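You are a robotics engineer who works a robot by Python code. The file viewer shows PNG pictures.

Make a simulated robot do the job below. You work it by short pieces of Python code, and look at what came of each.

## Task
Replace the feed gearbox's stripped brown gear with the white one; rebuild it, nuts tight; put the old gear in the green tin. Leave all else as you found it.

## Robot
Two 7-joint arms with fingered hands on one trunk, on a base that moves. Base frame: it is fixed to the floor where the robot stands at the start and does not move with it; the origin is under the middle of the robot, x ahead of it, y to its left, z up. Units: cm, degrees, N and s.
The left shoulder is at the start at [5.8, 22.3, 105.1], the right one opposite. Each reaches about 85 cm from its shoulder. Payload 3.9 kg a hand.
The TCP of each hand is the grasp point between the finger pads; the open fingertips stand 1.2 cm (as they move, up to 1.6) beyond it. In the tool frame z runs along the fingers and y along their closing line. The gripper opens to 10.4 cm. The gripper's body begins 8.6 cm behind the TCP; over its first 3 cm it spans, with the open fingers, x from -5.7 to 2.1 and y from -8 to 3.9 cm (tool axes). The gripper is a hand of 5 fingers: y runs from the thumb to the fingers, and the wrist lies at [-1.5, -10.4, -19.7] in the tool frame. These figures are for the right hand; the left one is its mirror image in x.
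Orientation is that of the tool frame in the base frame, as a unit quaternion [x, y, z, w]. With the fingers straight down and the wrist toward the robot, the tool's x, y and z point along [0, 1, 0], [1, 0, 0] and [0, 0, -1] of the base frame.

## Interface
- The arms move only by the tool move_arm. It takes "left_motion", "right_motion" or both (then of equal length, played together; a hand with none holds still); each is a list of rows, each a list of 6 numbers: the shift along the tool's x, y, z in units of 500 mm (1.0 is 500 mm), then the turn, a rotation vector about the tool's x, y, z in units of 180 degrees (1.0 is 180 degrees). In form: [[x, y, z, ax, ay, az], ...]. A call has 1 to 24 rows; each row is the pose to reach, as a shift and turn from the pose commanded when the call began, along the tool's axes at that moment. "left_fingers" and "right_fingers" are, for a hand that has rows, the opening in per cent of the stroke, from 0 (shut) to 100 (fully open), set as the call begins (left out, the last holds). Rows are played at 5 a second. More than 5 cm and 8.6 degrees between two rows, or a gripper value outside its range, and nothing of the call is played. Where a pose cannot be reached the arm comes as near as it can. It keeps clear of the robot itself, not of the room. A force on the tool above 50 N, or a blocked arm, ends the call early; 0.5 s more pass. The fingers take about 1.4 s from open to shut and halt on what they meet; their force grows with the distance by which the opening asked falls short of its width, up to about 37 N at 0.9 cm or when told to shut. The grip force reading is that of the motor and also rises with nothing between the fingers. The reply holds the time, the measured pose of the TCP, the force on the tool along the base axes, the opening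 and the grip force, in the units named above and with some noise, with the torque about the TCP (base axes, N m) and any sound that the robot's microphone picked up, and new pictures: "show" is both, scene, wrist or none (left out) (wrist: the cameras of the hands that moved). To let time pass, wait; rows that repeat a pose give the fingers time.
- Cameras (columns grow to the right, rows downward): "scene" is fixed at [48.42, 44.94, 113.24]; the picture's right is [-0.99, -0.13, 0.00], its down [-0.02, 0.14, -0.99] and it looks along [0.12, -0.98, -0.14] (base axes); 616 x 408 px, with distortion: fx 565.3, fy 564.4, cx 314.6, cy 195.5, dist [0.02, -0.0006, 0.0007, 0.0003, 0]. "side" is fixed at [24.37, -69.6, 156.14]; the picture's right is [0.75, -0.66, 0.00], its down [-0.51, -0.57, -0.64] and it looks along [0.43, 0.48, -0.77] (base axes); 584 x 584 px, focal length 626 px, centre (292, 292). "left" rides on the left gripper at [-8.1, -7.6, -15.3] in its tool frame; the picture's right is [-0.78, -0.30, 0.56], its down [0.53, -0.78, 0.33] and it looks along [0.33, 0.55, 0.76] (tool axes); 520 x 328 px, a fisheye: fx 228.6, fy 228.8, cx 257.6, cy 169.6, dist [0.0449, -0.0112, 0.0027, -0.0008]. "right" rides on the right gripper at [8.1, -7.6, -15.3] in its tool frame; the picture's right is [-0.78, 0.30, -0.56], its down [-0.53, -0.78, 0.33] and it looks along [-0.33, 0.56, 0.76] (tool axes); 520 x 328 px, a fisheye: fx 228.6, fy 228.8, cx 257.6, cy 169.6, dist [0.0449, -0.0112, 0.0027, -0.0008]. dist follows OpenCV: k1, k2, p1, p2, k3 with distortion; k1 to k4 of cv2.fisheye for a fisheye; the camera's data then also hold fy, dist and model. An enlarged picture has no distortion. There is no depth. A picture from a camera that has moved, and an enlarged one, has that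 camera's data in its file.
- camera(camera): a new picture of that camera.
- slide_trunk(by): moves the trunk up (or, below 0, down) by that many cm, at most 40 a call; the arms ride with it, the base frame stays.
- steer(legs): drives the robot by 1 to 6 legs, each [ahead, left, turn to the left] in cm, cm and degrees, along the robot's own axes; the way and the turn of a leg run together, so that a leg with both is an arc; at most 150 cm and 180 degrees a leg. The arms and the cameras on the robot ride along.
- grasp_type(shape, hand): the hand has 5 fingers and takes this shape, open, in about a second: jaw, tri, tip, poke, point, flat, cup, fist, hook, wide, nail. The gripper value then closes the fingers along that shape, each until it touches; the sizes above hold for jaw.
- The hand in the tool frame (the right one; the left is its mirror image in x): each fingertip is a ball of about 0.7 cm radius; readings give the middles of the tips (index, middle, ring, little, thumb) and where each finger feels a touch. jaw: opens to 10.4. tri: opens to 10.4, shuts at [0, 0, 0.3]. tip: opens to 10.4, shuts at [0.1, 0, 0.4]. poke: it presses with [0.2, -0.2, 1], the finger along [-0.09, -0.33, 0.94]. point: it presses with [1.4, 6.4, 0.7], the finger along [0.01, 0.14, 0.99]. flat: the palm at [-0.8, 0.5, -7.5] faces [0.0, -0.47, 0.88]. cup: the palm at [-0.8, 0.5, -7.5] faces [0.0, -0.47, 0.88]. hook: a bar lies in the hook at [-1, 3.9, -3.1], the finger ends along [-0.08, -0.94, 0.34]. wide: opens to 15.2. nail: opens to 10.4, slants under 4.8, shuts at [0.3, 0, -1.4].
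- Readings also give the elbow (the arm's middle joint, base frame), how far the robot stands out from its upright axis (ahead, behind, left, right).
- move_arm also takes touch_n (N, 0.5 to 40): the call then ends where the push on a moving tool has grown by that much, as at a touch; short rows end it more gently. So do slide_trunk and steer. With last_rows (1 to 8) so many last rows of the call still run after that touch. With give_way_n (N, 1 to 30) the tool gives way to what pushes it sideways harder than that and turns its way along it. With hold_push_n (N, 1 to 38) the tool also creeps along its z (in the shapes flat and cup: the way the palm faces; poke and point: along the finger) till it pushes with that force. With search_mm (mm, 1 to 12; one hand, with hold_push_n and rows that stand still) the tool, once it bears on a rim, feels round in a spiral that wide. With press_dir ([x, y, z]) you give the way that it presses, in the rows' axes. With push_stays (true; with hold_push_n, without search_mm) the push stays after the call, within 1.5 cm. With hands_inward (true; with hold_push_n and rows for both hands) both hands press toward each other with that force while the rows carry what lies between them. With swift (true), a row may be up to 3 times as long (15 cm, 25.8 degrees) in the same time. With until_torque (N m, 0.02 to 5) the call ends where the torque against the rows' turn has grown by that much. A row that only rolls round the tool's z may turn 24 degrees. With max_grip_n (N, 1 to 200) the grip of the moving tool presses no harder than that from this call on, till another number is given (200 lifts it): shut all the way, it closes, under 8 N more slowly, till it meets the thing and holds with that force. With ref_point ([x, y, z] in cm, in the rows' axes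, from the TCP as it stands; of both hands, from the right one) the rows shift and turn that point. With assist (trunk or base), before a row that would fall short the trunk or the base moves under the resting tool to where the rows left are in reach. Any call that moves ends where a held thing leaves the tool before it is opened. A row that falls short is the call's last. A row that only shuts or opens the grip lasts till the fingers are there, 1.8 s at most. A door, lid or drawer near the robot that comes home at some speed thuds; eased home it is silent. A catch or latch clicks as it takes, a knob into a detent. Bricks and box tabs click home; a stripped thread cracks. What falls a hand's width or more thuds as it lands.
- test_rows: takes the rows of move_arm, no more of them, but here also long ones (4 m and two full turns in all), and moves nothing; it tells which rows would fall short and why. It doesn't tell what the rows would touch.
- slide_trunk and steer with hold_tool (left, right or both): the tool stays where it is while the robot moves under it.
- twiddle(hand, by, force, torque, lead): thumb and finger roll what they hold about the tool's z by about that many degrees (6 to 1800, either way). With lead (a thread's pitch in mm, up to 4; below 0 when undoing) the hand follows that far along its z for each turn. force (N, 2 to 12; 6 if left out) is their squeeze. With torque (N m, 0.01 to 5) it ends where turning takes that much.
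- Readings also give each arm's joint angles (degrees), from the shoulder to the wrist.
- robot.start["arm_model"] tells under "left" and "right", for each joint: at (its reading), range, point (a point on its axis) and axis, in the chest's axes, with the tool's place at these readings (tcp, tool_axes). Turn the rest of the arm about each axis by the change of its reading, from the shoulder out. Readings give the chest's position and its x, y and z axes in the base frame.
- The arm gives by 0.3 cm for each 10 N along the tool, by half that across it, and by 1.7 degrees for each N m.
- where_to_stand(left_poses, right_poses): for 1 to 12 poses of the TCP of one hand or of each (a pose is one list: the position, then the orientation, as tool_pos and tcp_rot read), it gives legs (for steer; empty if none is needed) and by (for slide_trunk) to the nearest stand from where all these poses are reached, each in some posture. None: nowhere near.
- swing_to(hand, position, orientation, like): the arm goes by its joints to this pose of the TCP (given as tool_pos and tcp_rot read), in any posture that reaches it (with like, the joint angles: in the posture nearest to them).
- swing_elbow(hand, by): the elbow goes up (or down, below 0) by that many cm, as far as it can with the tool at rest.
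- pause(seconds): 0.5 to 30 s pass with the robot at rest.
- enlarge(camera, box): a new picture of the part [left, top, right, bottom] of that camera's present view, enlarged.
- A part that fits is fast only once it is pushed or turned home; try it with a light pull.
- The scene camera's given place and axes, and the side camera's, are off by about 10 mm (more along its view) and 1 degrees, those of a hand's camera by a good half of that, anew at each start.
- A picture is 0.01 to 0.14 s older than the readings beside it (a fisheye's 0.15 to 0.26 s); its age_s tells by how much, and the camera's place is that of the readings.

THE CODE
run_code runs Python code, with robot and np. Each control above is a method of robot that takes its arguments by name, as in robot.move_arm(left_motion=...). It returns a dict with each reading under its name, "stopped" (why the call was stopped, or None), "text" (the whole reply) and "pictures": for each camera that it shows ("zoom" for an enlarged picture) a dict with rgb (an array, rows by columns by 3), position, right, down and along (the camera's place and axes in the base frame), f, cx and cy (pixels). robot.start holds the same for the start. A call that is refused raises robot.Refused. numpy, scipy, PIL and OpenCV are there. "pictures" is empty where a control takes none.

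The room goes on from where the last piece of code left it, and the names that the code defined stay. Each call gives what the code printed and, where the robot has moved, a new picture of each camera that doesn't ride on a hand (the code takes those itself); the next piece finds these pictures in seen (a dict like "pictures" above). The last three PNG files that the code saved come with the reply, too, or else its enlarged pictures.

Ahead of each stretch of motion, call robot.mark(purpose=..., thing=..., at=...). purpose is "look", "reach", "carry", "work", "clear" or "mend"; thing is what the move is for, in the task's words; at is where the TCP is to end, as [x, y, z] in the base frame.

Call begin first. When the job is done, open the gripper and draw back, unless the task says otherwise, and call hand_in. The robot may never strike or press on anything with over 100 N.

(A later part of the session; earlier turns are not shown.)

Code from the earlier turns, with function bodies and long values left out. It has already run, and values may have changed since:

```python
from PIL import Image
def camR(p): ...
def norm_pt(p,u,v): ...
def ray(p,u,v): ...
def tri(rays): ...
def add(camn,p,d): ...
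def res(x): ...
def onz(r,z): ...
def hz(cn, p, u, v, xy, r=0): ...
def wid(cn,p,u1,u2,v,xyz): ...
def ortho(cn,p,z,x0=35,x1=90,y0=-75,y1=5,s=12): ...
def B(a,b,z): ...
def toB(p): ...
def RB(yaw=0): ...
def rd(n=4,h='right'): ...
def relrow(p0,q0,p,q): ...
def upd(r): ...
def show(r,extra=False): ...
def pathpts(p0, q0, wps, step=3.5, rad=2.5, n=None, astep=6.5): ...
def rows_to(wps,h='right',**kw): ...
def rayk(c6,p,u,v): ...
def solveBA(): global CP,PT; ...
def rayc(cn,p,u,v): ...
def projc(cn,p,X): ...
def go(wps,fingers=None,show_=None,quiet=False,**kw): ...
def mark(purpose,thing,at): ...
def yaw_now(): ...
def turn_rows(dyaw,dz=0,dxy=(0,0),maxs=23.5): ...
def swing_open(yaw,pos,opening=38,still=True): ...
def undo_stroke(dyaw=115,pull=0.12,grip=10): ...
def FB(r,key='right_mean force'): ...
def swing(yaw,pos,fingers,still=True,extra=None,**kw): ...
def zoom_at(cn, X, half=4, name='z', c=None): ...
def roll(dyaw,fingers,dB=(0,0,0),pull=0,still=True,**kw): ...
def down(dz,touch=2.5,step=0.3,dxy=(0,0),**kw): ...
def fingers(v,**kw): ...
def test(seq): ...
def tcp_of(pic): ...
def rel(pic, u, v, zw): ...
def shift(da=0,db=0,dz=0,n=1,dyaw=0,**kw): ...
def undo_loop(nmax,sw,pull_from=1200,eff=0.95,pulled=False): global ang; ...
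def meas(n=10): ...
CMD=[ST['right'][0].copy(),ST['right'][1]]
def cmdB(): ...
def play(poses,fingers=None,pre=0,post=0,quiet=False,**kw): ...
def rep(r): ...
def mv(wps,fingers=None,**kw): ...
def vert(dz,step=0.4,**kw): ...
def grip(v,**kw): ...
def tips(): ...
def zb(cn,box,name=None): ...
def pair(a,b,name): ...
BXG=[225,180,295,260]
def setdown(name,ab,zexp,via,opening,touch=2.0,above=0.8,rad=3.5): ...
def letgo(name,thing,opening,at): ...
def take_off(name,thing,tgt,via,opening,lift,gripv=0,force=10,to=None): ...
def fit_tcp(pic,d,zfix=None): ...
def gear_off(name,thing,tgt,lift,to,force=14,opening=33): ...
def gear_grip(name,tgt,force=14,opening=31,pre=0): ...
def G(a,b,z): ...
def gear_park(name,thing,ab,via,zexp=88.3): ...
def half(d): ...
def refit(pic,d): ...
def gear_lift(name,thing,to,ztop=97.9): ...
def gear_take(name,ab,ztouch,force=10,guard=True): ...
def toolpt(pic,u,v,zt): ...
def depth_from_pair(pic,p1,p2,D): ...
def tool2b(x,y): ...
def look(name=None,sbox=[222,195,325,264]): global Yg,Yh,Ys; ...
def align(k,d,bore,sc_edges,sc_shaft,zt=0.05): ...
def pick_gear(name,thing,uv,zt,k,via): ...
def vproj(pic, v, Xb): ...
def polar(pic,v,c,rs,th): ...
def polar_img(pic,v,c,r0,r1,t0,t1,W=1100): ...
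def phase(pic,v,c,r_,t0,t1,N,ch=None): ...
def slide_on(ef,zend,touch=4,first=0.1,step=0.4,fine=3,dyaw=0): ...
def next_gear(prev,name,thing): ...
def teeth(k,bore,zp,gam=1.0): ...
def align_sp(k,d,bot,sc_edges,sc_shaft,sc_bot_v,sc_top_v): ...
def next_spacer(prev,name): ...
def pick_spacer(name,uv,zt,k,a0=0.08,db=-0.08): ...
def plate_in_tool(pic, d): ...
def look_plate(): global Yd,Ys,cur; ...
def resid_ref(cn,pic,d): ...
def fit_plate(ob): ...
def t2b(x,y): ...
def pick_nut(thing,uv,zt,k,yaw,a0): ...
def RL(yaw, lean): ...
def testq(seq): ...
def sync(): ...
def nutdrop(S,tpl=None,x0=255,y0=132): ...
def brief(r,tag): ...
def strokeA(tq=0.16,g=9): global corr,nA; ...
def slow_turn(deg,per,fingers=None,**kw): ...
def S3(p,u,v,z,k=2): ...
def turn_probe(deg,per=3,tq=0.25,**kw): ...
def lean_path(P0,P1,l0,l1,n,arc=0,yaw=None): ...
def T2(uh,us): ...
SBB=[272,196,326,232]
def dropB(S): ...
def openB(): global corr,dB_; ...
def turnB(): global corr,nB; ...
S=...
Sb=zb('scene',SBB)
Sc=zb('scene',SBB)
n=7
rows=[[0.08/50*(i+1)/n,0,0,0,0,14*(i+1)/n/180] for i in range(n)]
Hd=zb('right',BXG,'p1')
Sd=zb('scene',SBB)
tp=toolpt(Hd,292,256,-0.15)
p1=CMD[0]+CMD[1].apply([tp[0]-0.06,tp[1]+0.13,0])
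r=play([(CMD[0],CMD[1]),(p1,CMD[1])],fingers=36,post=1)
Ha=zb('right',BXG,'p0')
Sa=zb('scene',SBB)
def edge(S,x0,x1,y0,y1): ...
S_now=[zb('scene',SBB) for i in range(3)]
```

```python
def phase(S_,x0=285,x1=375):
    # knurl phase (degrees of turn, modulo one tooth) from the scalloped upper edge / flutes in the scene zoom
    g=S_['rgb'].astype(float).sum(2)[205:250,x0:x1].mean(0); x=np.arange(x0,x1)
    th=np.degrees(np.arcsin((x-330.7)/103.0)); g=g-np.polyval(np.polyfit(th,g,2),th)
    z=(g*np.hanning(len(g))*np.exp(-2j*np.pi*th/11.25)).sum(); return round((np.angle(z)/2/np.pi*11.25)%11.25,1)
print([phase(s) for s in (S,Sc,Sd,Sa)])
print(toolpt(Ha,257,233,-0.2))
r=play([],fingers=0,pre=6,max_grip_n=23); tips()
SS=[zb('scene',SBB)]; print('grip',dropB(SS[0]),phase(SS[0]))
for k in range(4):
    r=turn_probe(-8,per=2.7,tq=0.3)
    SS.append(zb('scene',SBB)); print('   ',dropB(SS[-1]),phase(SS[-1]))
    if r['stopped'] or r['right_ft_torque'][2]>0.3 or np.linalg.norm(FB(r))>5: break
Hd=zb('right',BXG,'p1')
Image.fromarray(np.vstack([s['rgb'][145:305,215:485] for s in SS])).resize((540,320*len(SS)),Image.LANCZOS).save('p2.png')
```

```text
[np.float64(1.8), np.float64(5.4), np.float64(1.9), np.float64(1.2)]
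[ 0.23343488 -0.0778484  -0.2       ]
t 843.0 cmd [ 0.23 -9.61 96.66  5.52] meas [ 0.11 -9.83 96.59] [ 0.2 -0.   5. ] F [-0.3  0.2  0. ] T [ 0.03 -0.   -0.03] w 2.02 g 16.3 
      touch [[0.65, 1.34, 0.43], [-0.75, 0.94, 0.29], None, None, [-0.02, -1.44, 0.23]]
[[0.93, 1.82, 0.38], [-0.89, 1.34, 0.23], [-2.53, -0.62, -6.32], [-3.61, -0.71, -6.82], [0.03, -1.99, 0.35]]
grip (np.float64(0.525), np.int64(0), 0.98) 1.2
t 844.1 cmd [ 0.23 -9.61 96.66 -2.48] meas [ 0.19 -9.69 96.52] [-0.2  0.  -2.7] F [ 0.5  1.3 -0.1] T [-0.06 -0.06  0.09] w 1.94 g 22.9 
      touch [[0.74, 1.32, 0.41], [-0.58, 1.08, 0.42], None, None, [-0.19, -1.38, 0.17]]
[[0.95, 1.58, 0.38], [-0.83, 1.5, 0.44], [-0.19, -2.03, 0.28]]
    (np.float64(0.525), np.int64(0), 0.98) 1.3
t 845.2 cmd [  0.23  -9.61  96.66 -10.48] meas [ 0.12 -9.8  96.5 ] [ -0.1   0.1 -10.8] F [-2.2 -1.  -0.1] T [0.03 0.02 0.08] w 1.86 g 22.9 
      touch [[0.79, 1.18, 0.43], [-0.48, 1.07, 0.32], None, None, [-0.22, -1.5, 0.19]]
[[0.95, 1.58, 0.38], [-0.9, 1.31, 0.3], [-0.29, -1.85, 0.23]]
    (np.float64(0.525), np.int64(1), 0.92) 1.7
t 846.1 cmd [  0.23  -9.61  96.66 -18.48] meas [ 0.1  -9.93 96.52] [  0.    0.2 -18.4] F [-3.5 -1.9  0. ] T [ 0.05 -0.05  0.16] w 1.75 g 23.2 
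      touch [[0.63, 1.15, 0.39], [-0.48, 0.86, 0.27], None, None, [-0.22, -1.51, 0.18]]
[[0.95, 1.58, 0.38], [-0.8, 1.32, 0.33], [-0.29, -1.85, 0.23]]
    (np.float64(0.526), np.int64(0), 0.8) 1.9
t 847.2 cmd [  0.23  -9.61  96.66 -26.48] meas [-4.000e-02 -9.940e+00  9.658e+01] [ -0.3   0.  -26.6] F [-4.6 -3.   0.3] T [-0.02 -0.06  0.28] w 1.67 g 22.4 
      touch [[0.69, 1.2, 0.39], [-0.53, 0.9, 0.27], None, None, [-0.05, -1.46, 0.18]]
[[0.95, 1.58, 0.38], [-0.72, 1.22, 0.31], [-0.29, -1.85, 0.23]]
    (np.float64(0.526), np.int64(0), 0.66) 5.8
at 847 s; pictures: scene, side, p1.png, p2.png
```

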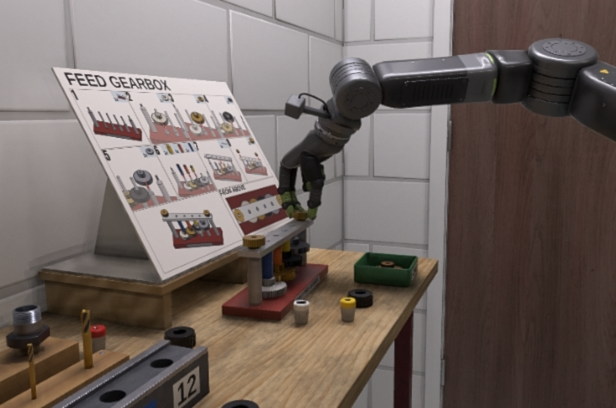

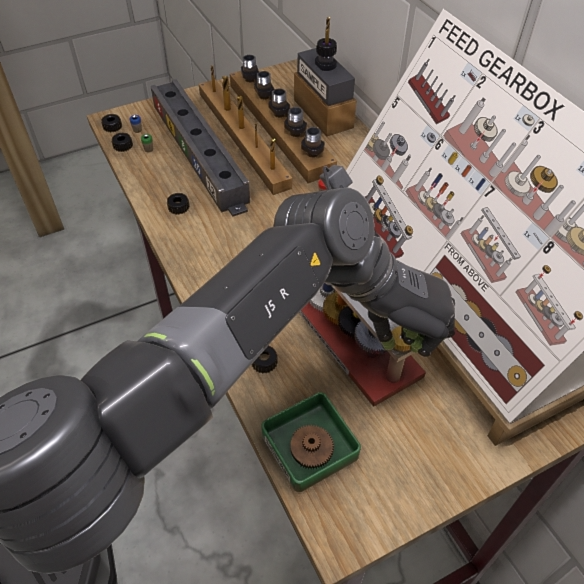

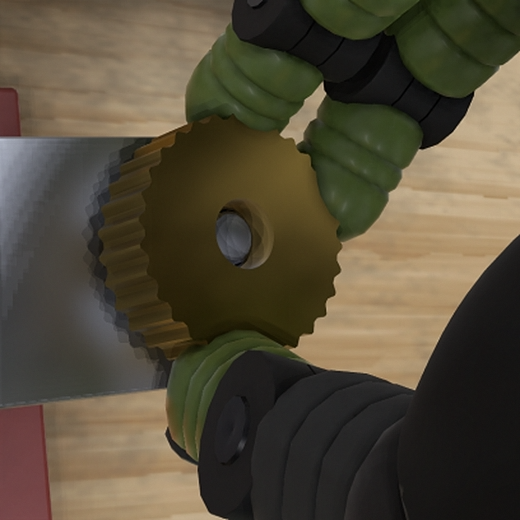

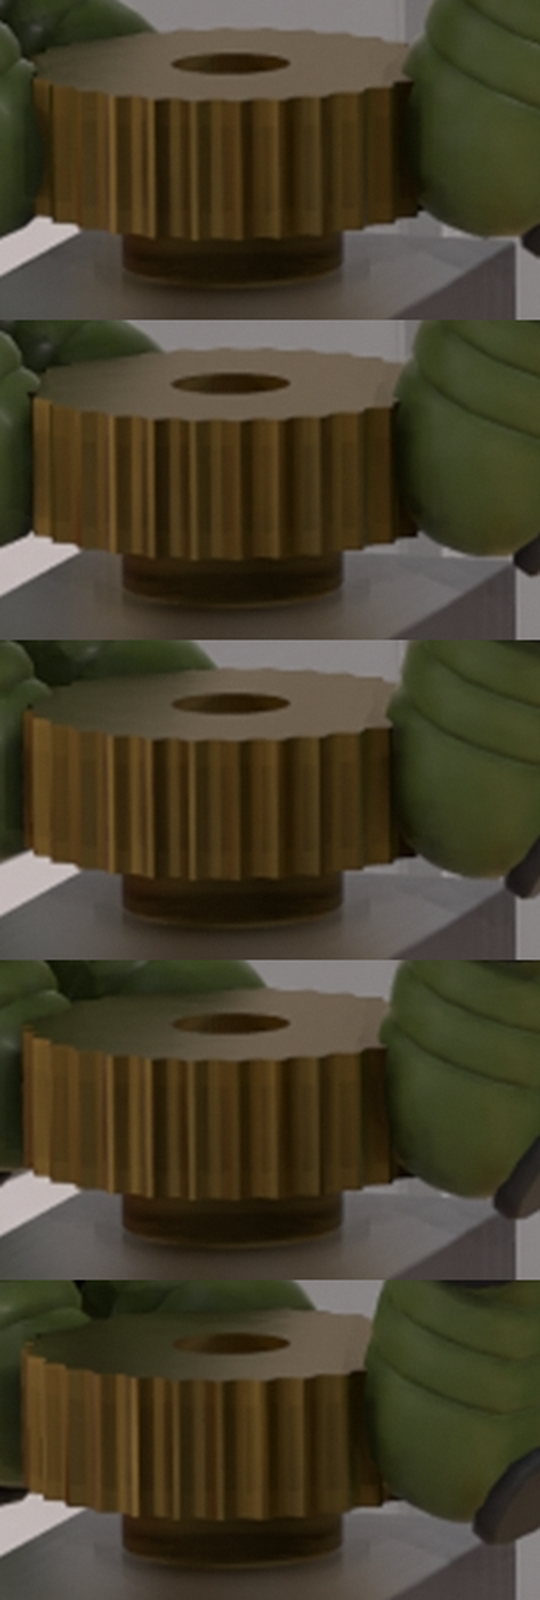

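```python
mark('clear','nut',B(-27,-11,108))
CMD[:]=[B(0.1,-9.8,96.6),RB(-26.5)]
r=grip(45,quiet=True); Sopen=zb('scene',SBB); print(dropB(Sopen),phase(Sopen))
r=mv([(B(0.1,-9.8,102),CMD[1]),(B(-27,-11,108),RB(10))],fingers=45,rad=4,step=3.3)
r=grip(100)
z1=zoom_at('side',B(-5,-1,90),half=18,name=None); Image.fromarray(z1['rgb']).resize((1168,1168),Image.LANCZOS).save('p0.png')
z2=zb('scene',[205,200,345,322]); Image.fromarray(z2['rgb']).resize((int(z2['rgb'].shape[1]*2),int(z2['rgb'].shape[0]*2)),Image.LANCZOS).save('p1.png')
Yh=robot.camera(camera='right')['pictures']['right']; Image.fromarray(Yh['rgb']).resize((1300,820),Image.LANCZOS).save('p2.png')
```

```text
(np.float64(0.513), np.int64(0), 0.99) 6.0
t 853.3 cmd [-27. -11. 108.  10.] meas [-27.01 -10.9  107.87] [-0.1  0.2  9.3] F [0.  0.4 0.1] T [0.   0.03 0.05] w 4.63 g 0.1 
t 854.6 cmd [-27. -11. 108.  10.] meas [-27.   -10.85 107.87] [-0.1  0.2  9.3] F [-0.  -0.1  0.1] T [ 0.   -0.01  0.  ] w 10.32 g 0.0
at 855 s; pictures: scene, side, p0.png, p1.png, p2.png
```

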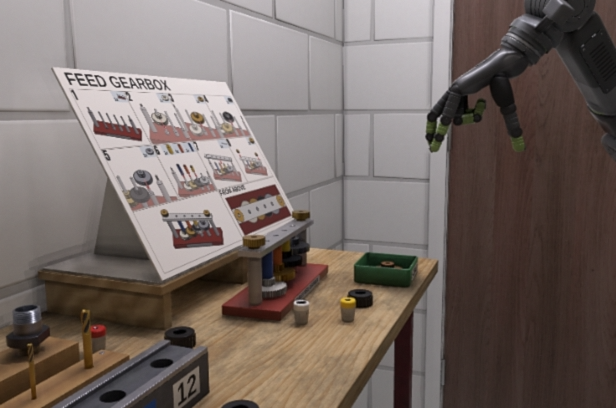

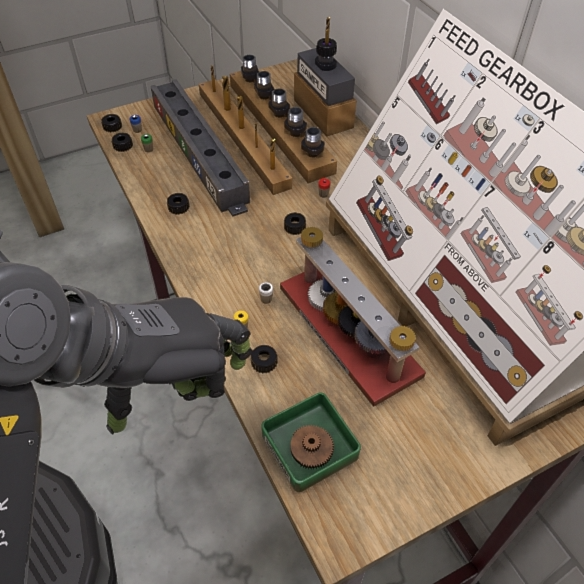

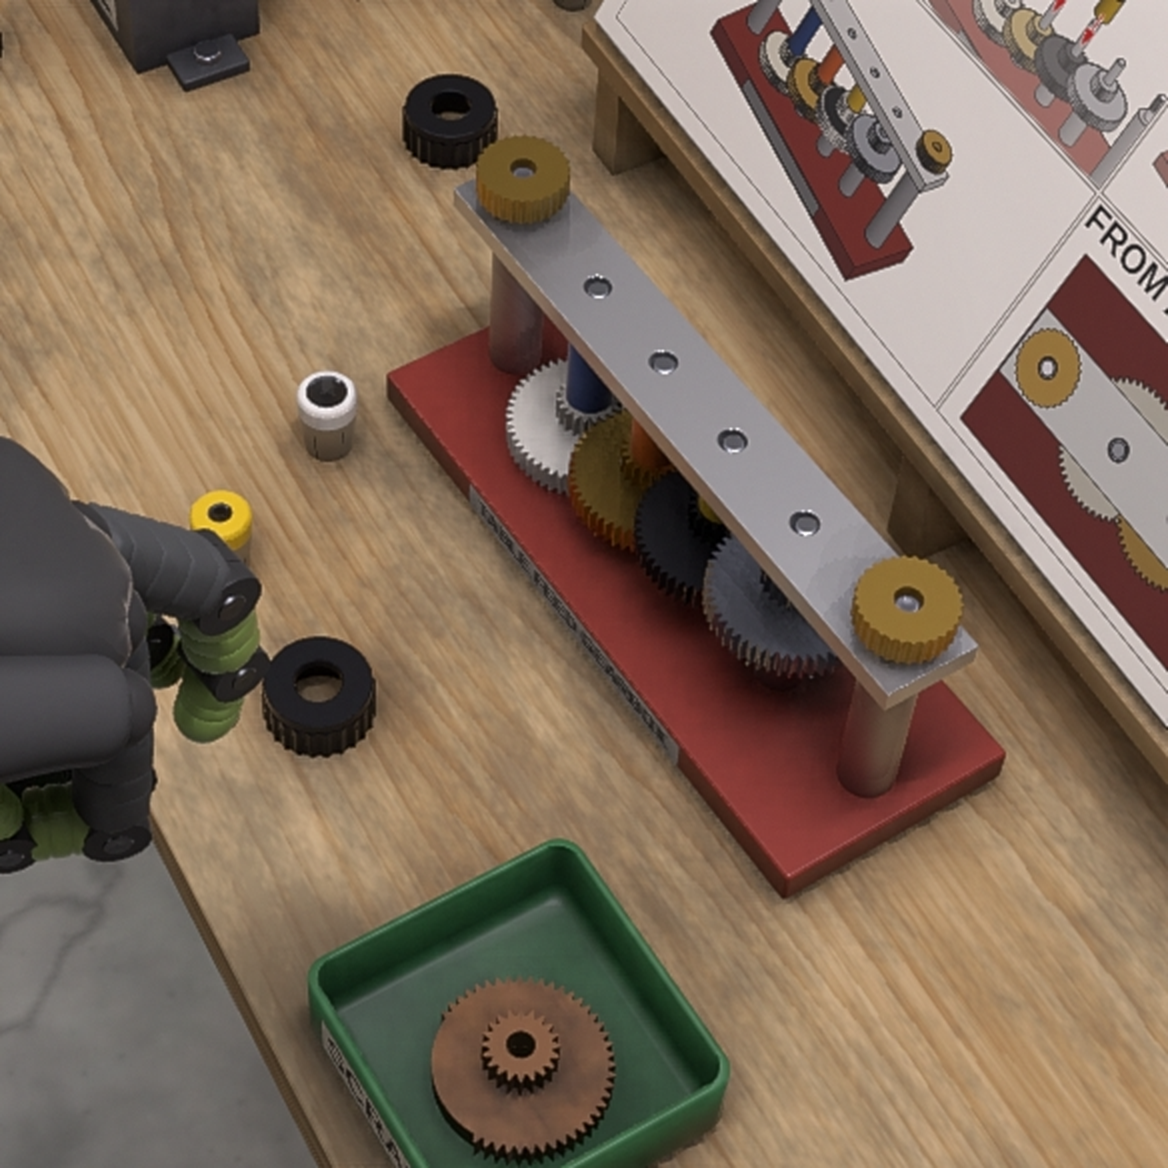

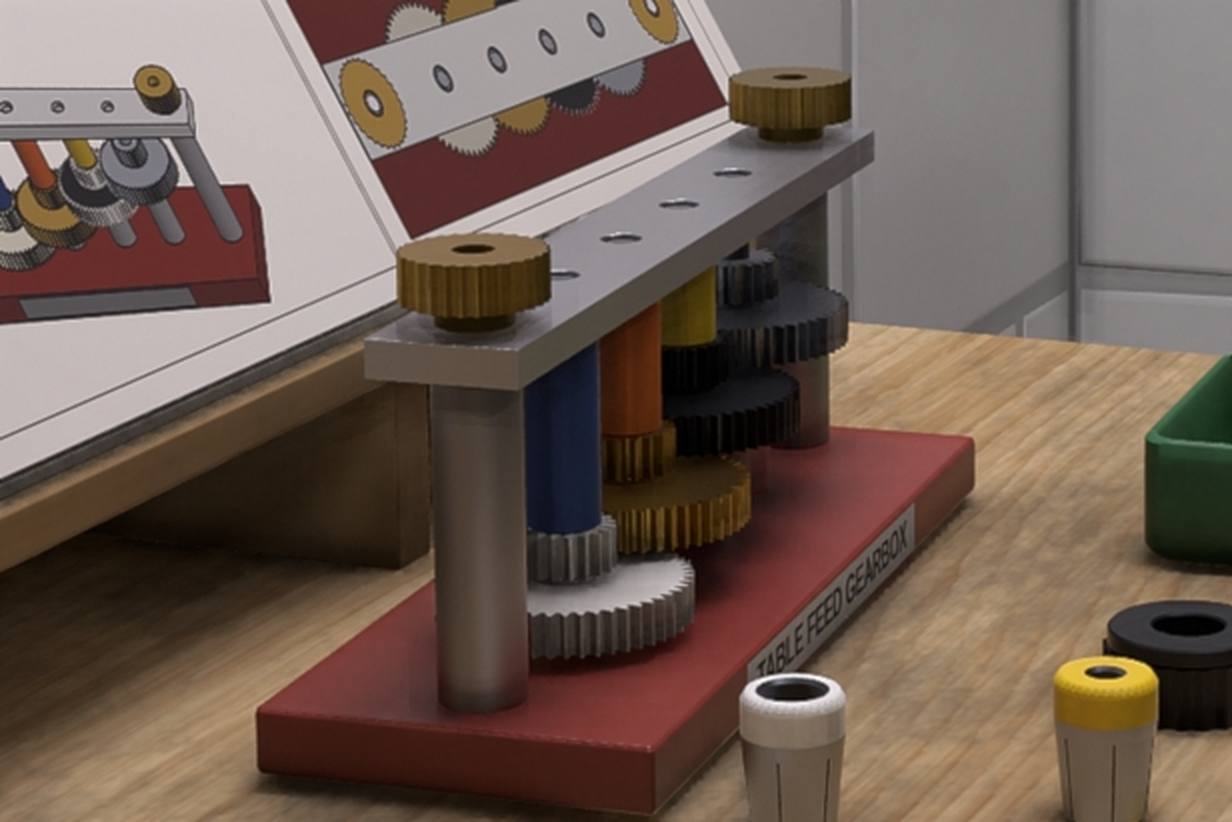

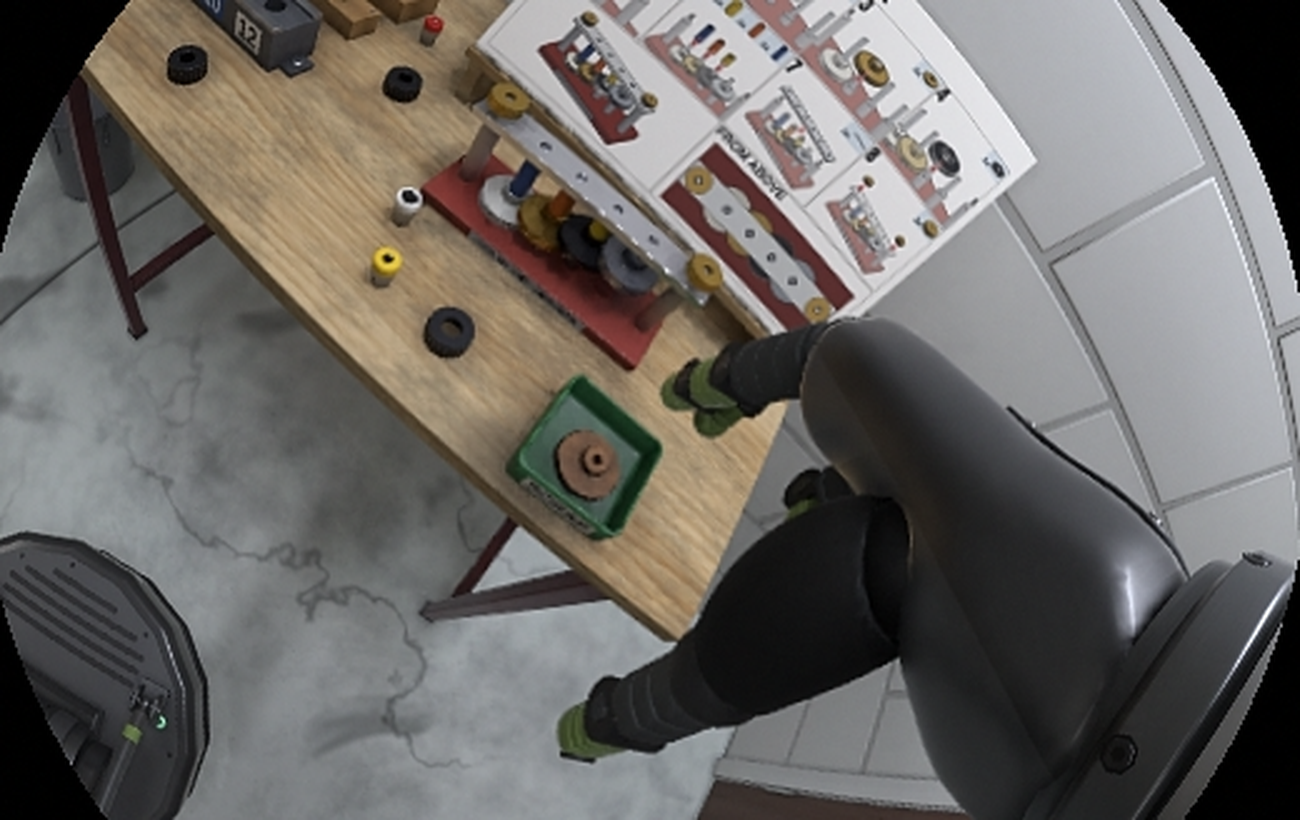

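```python
s0=robot.start['pictures']
now={c:robot.camera(camera=c)['pictures'][c] for c in ('side','scene')}
Image.fromarray(np.hstack([s0['side']['rgb'],now['side']['rgb']])).resize((1752,876),Image.LANCZOS).save('p0.png')
Image.fromarray(np.vstack([s0['scene']['rgb'],now['scene']['rgb']])).resize((924,1224),Image.LANCZOS).save('p1.png')
for nm,us,uc in [('nutA',(523,168),(473,249)),('nutB',(907,600),(790,77))]:
    x,e=tri([rayc('side',z1,us[0]/2,us[1]/2),rayc('scene',z2,uc[0]/2,uc[1]/2)]); print(nm,toB(x).round(2),np.round(e,2))
```

```text
nutA [-1.54 10.01 96.79] [0.01 0.01]
nutB [ 4.000e-02 -9.600e+00  9.678e+01] [0.02 0.02]
at 855 s; pictures: p0.png, p1.png
```

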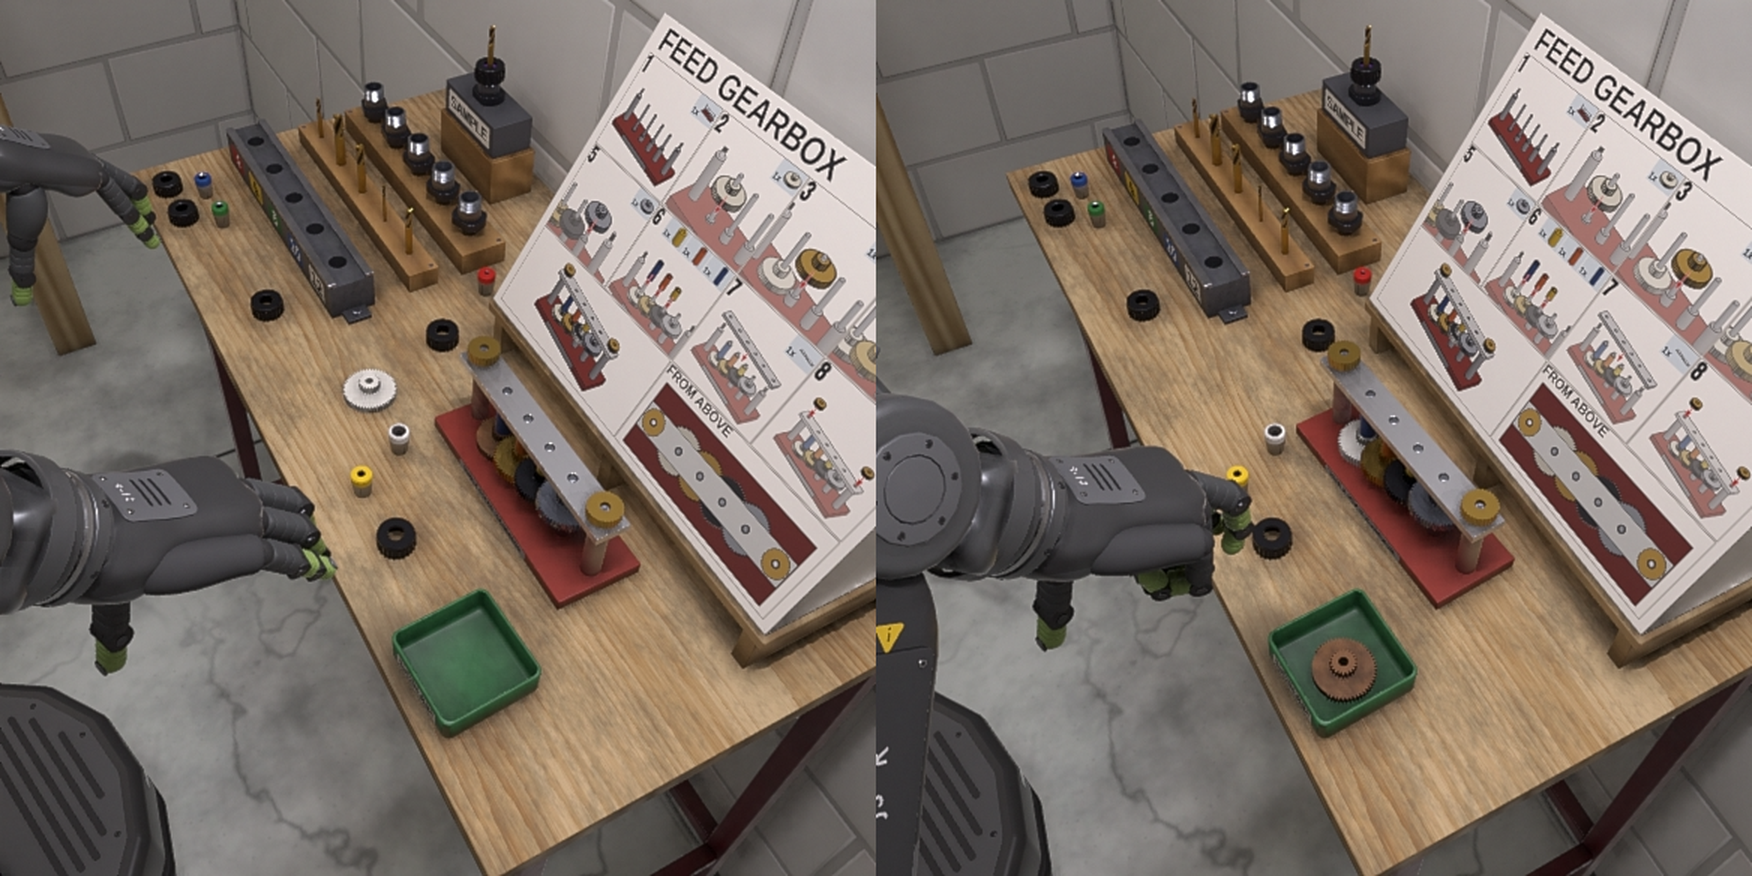

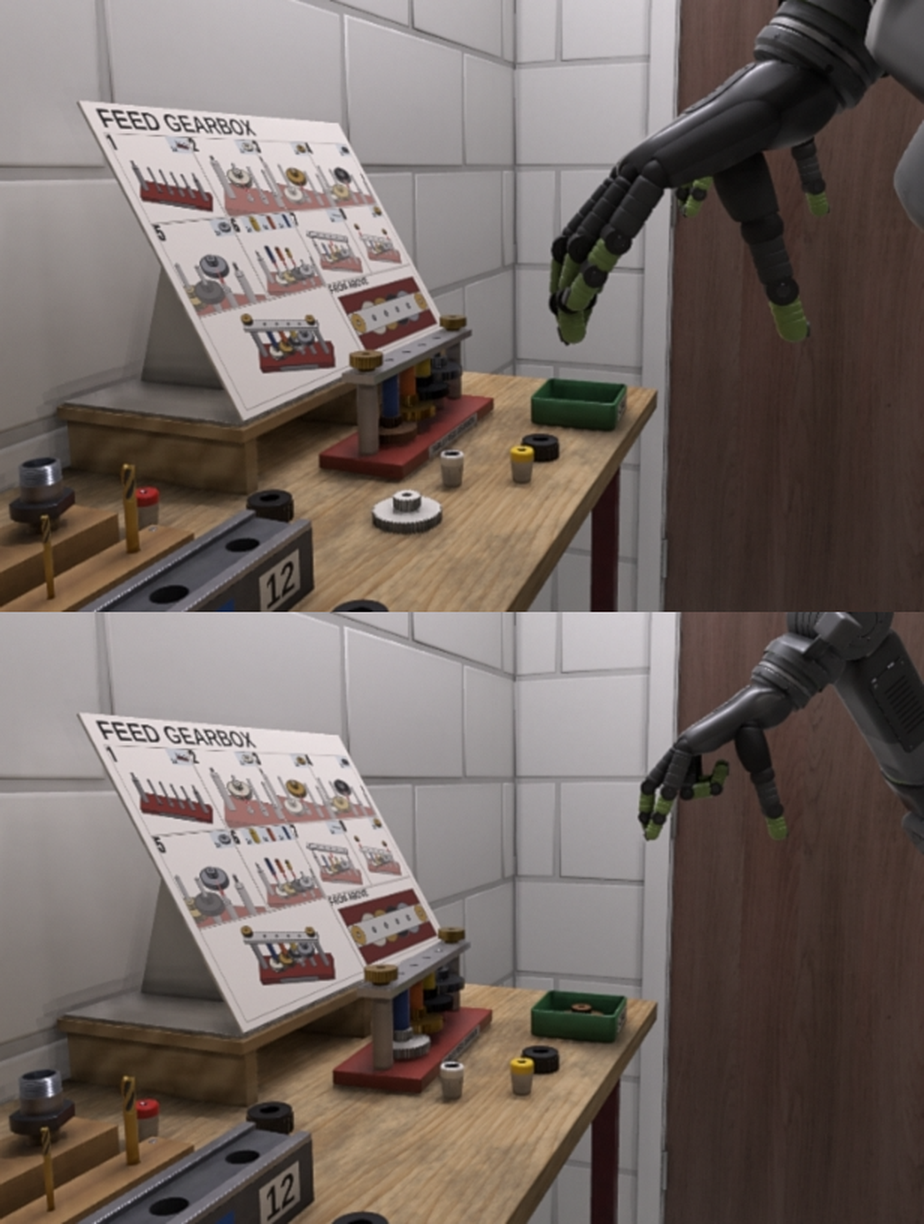

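Request:
hand_in()

```text
Handed in.
```

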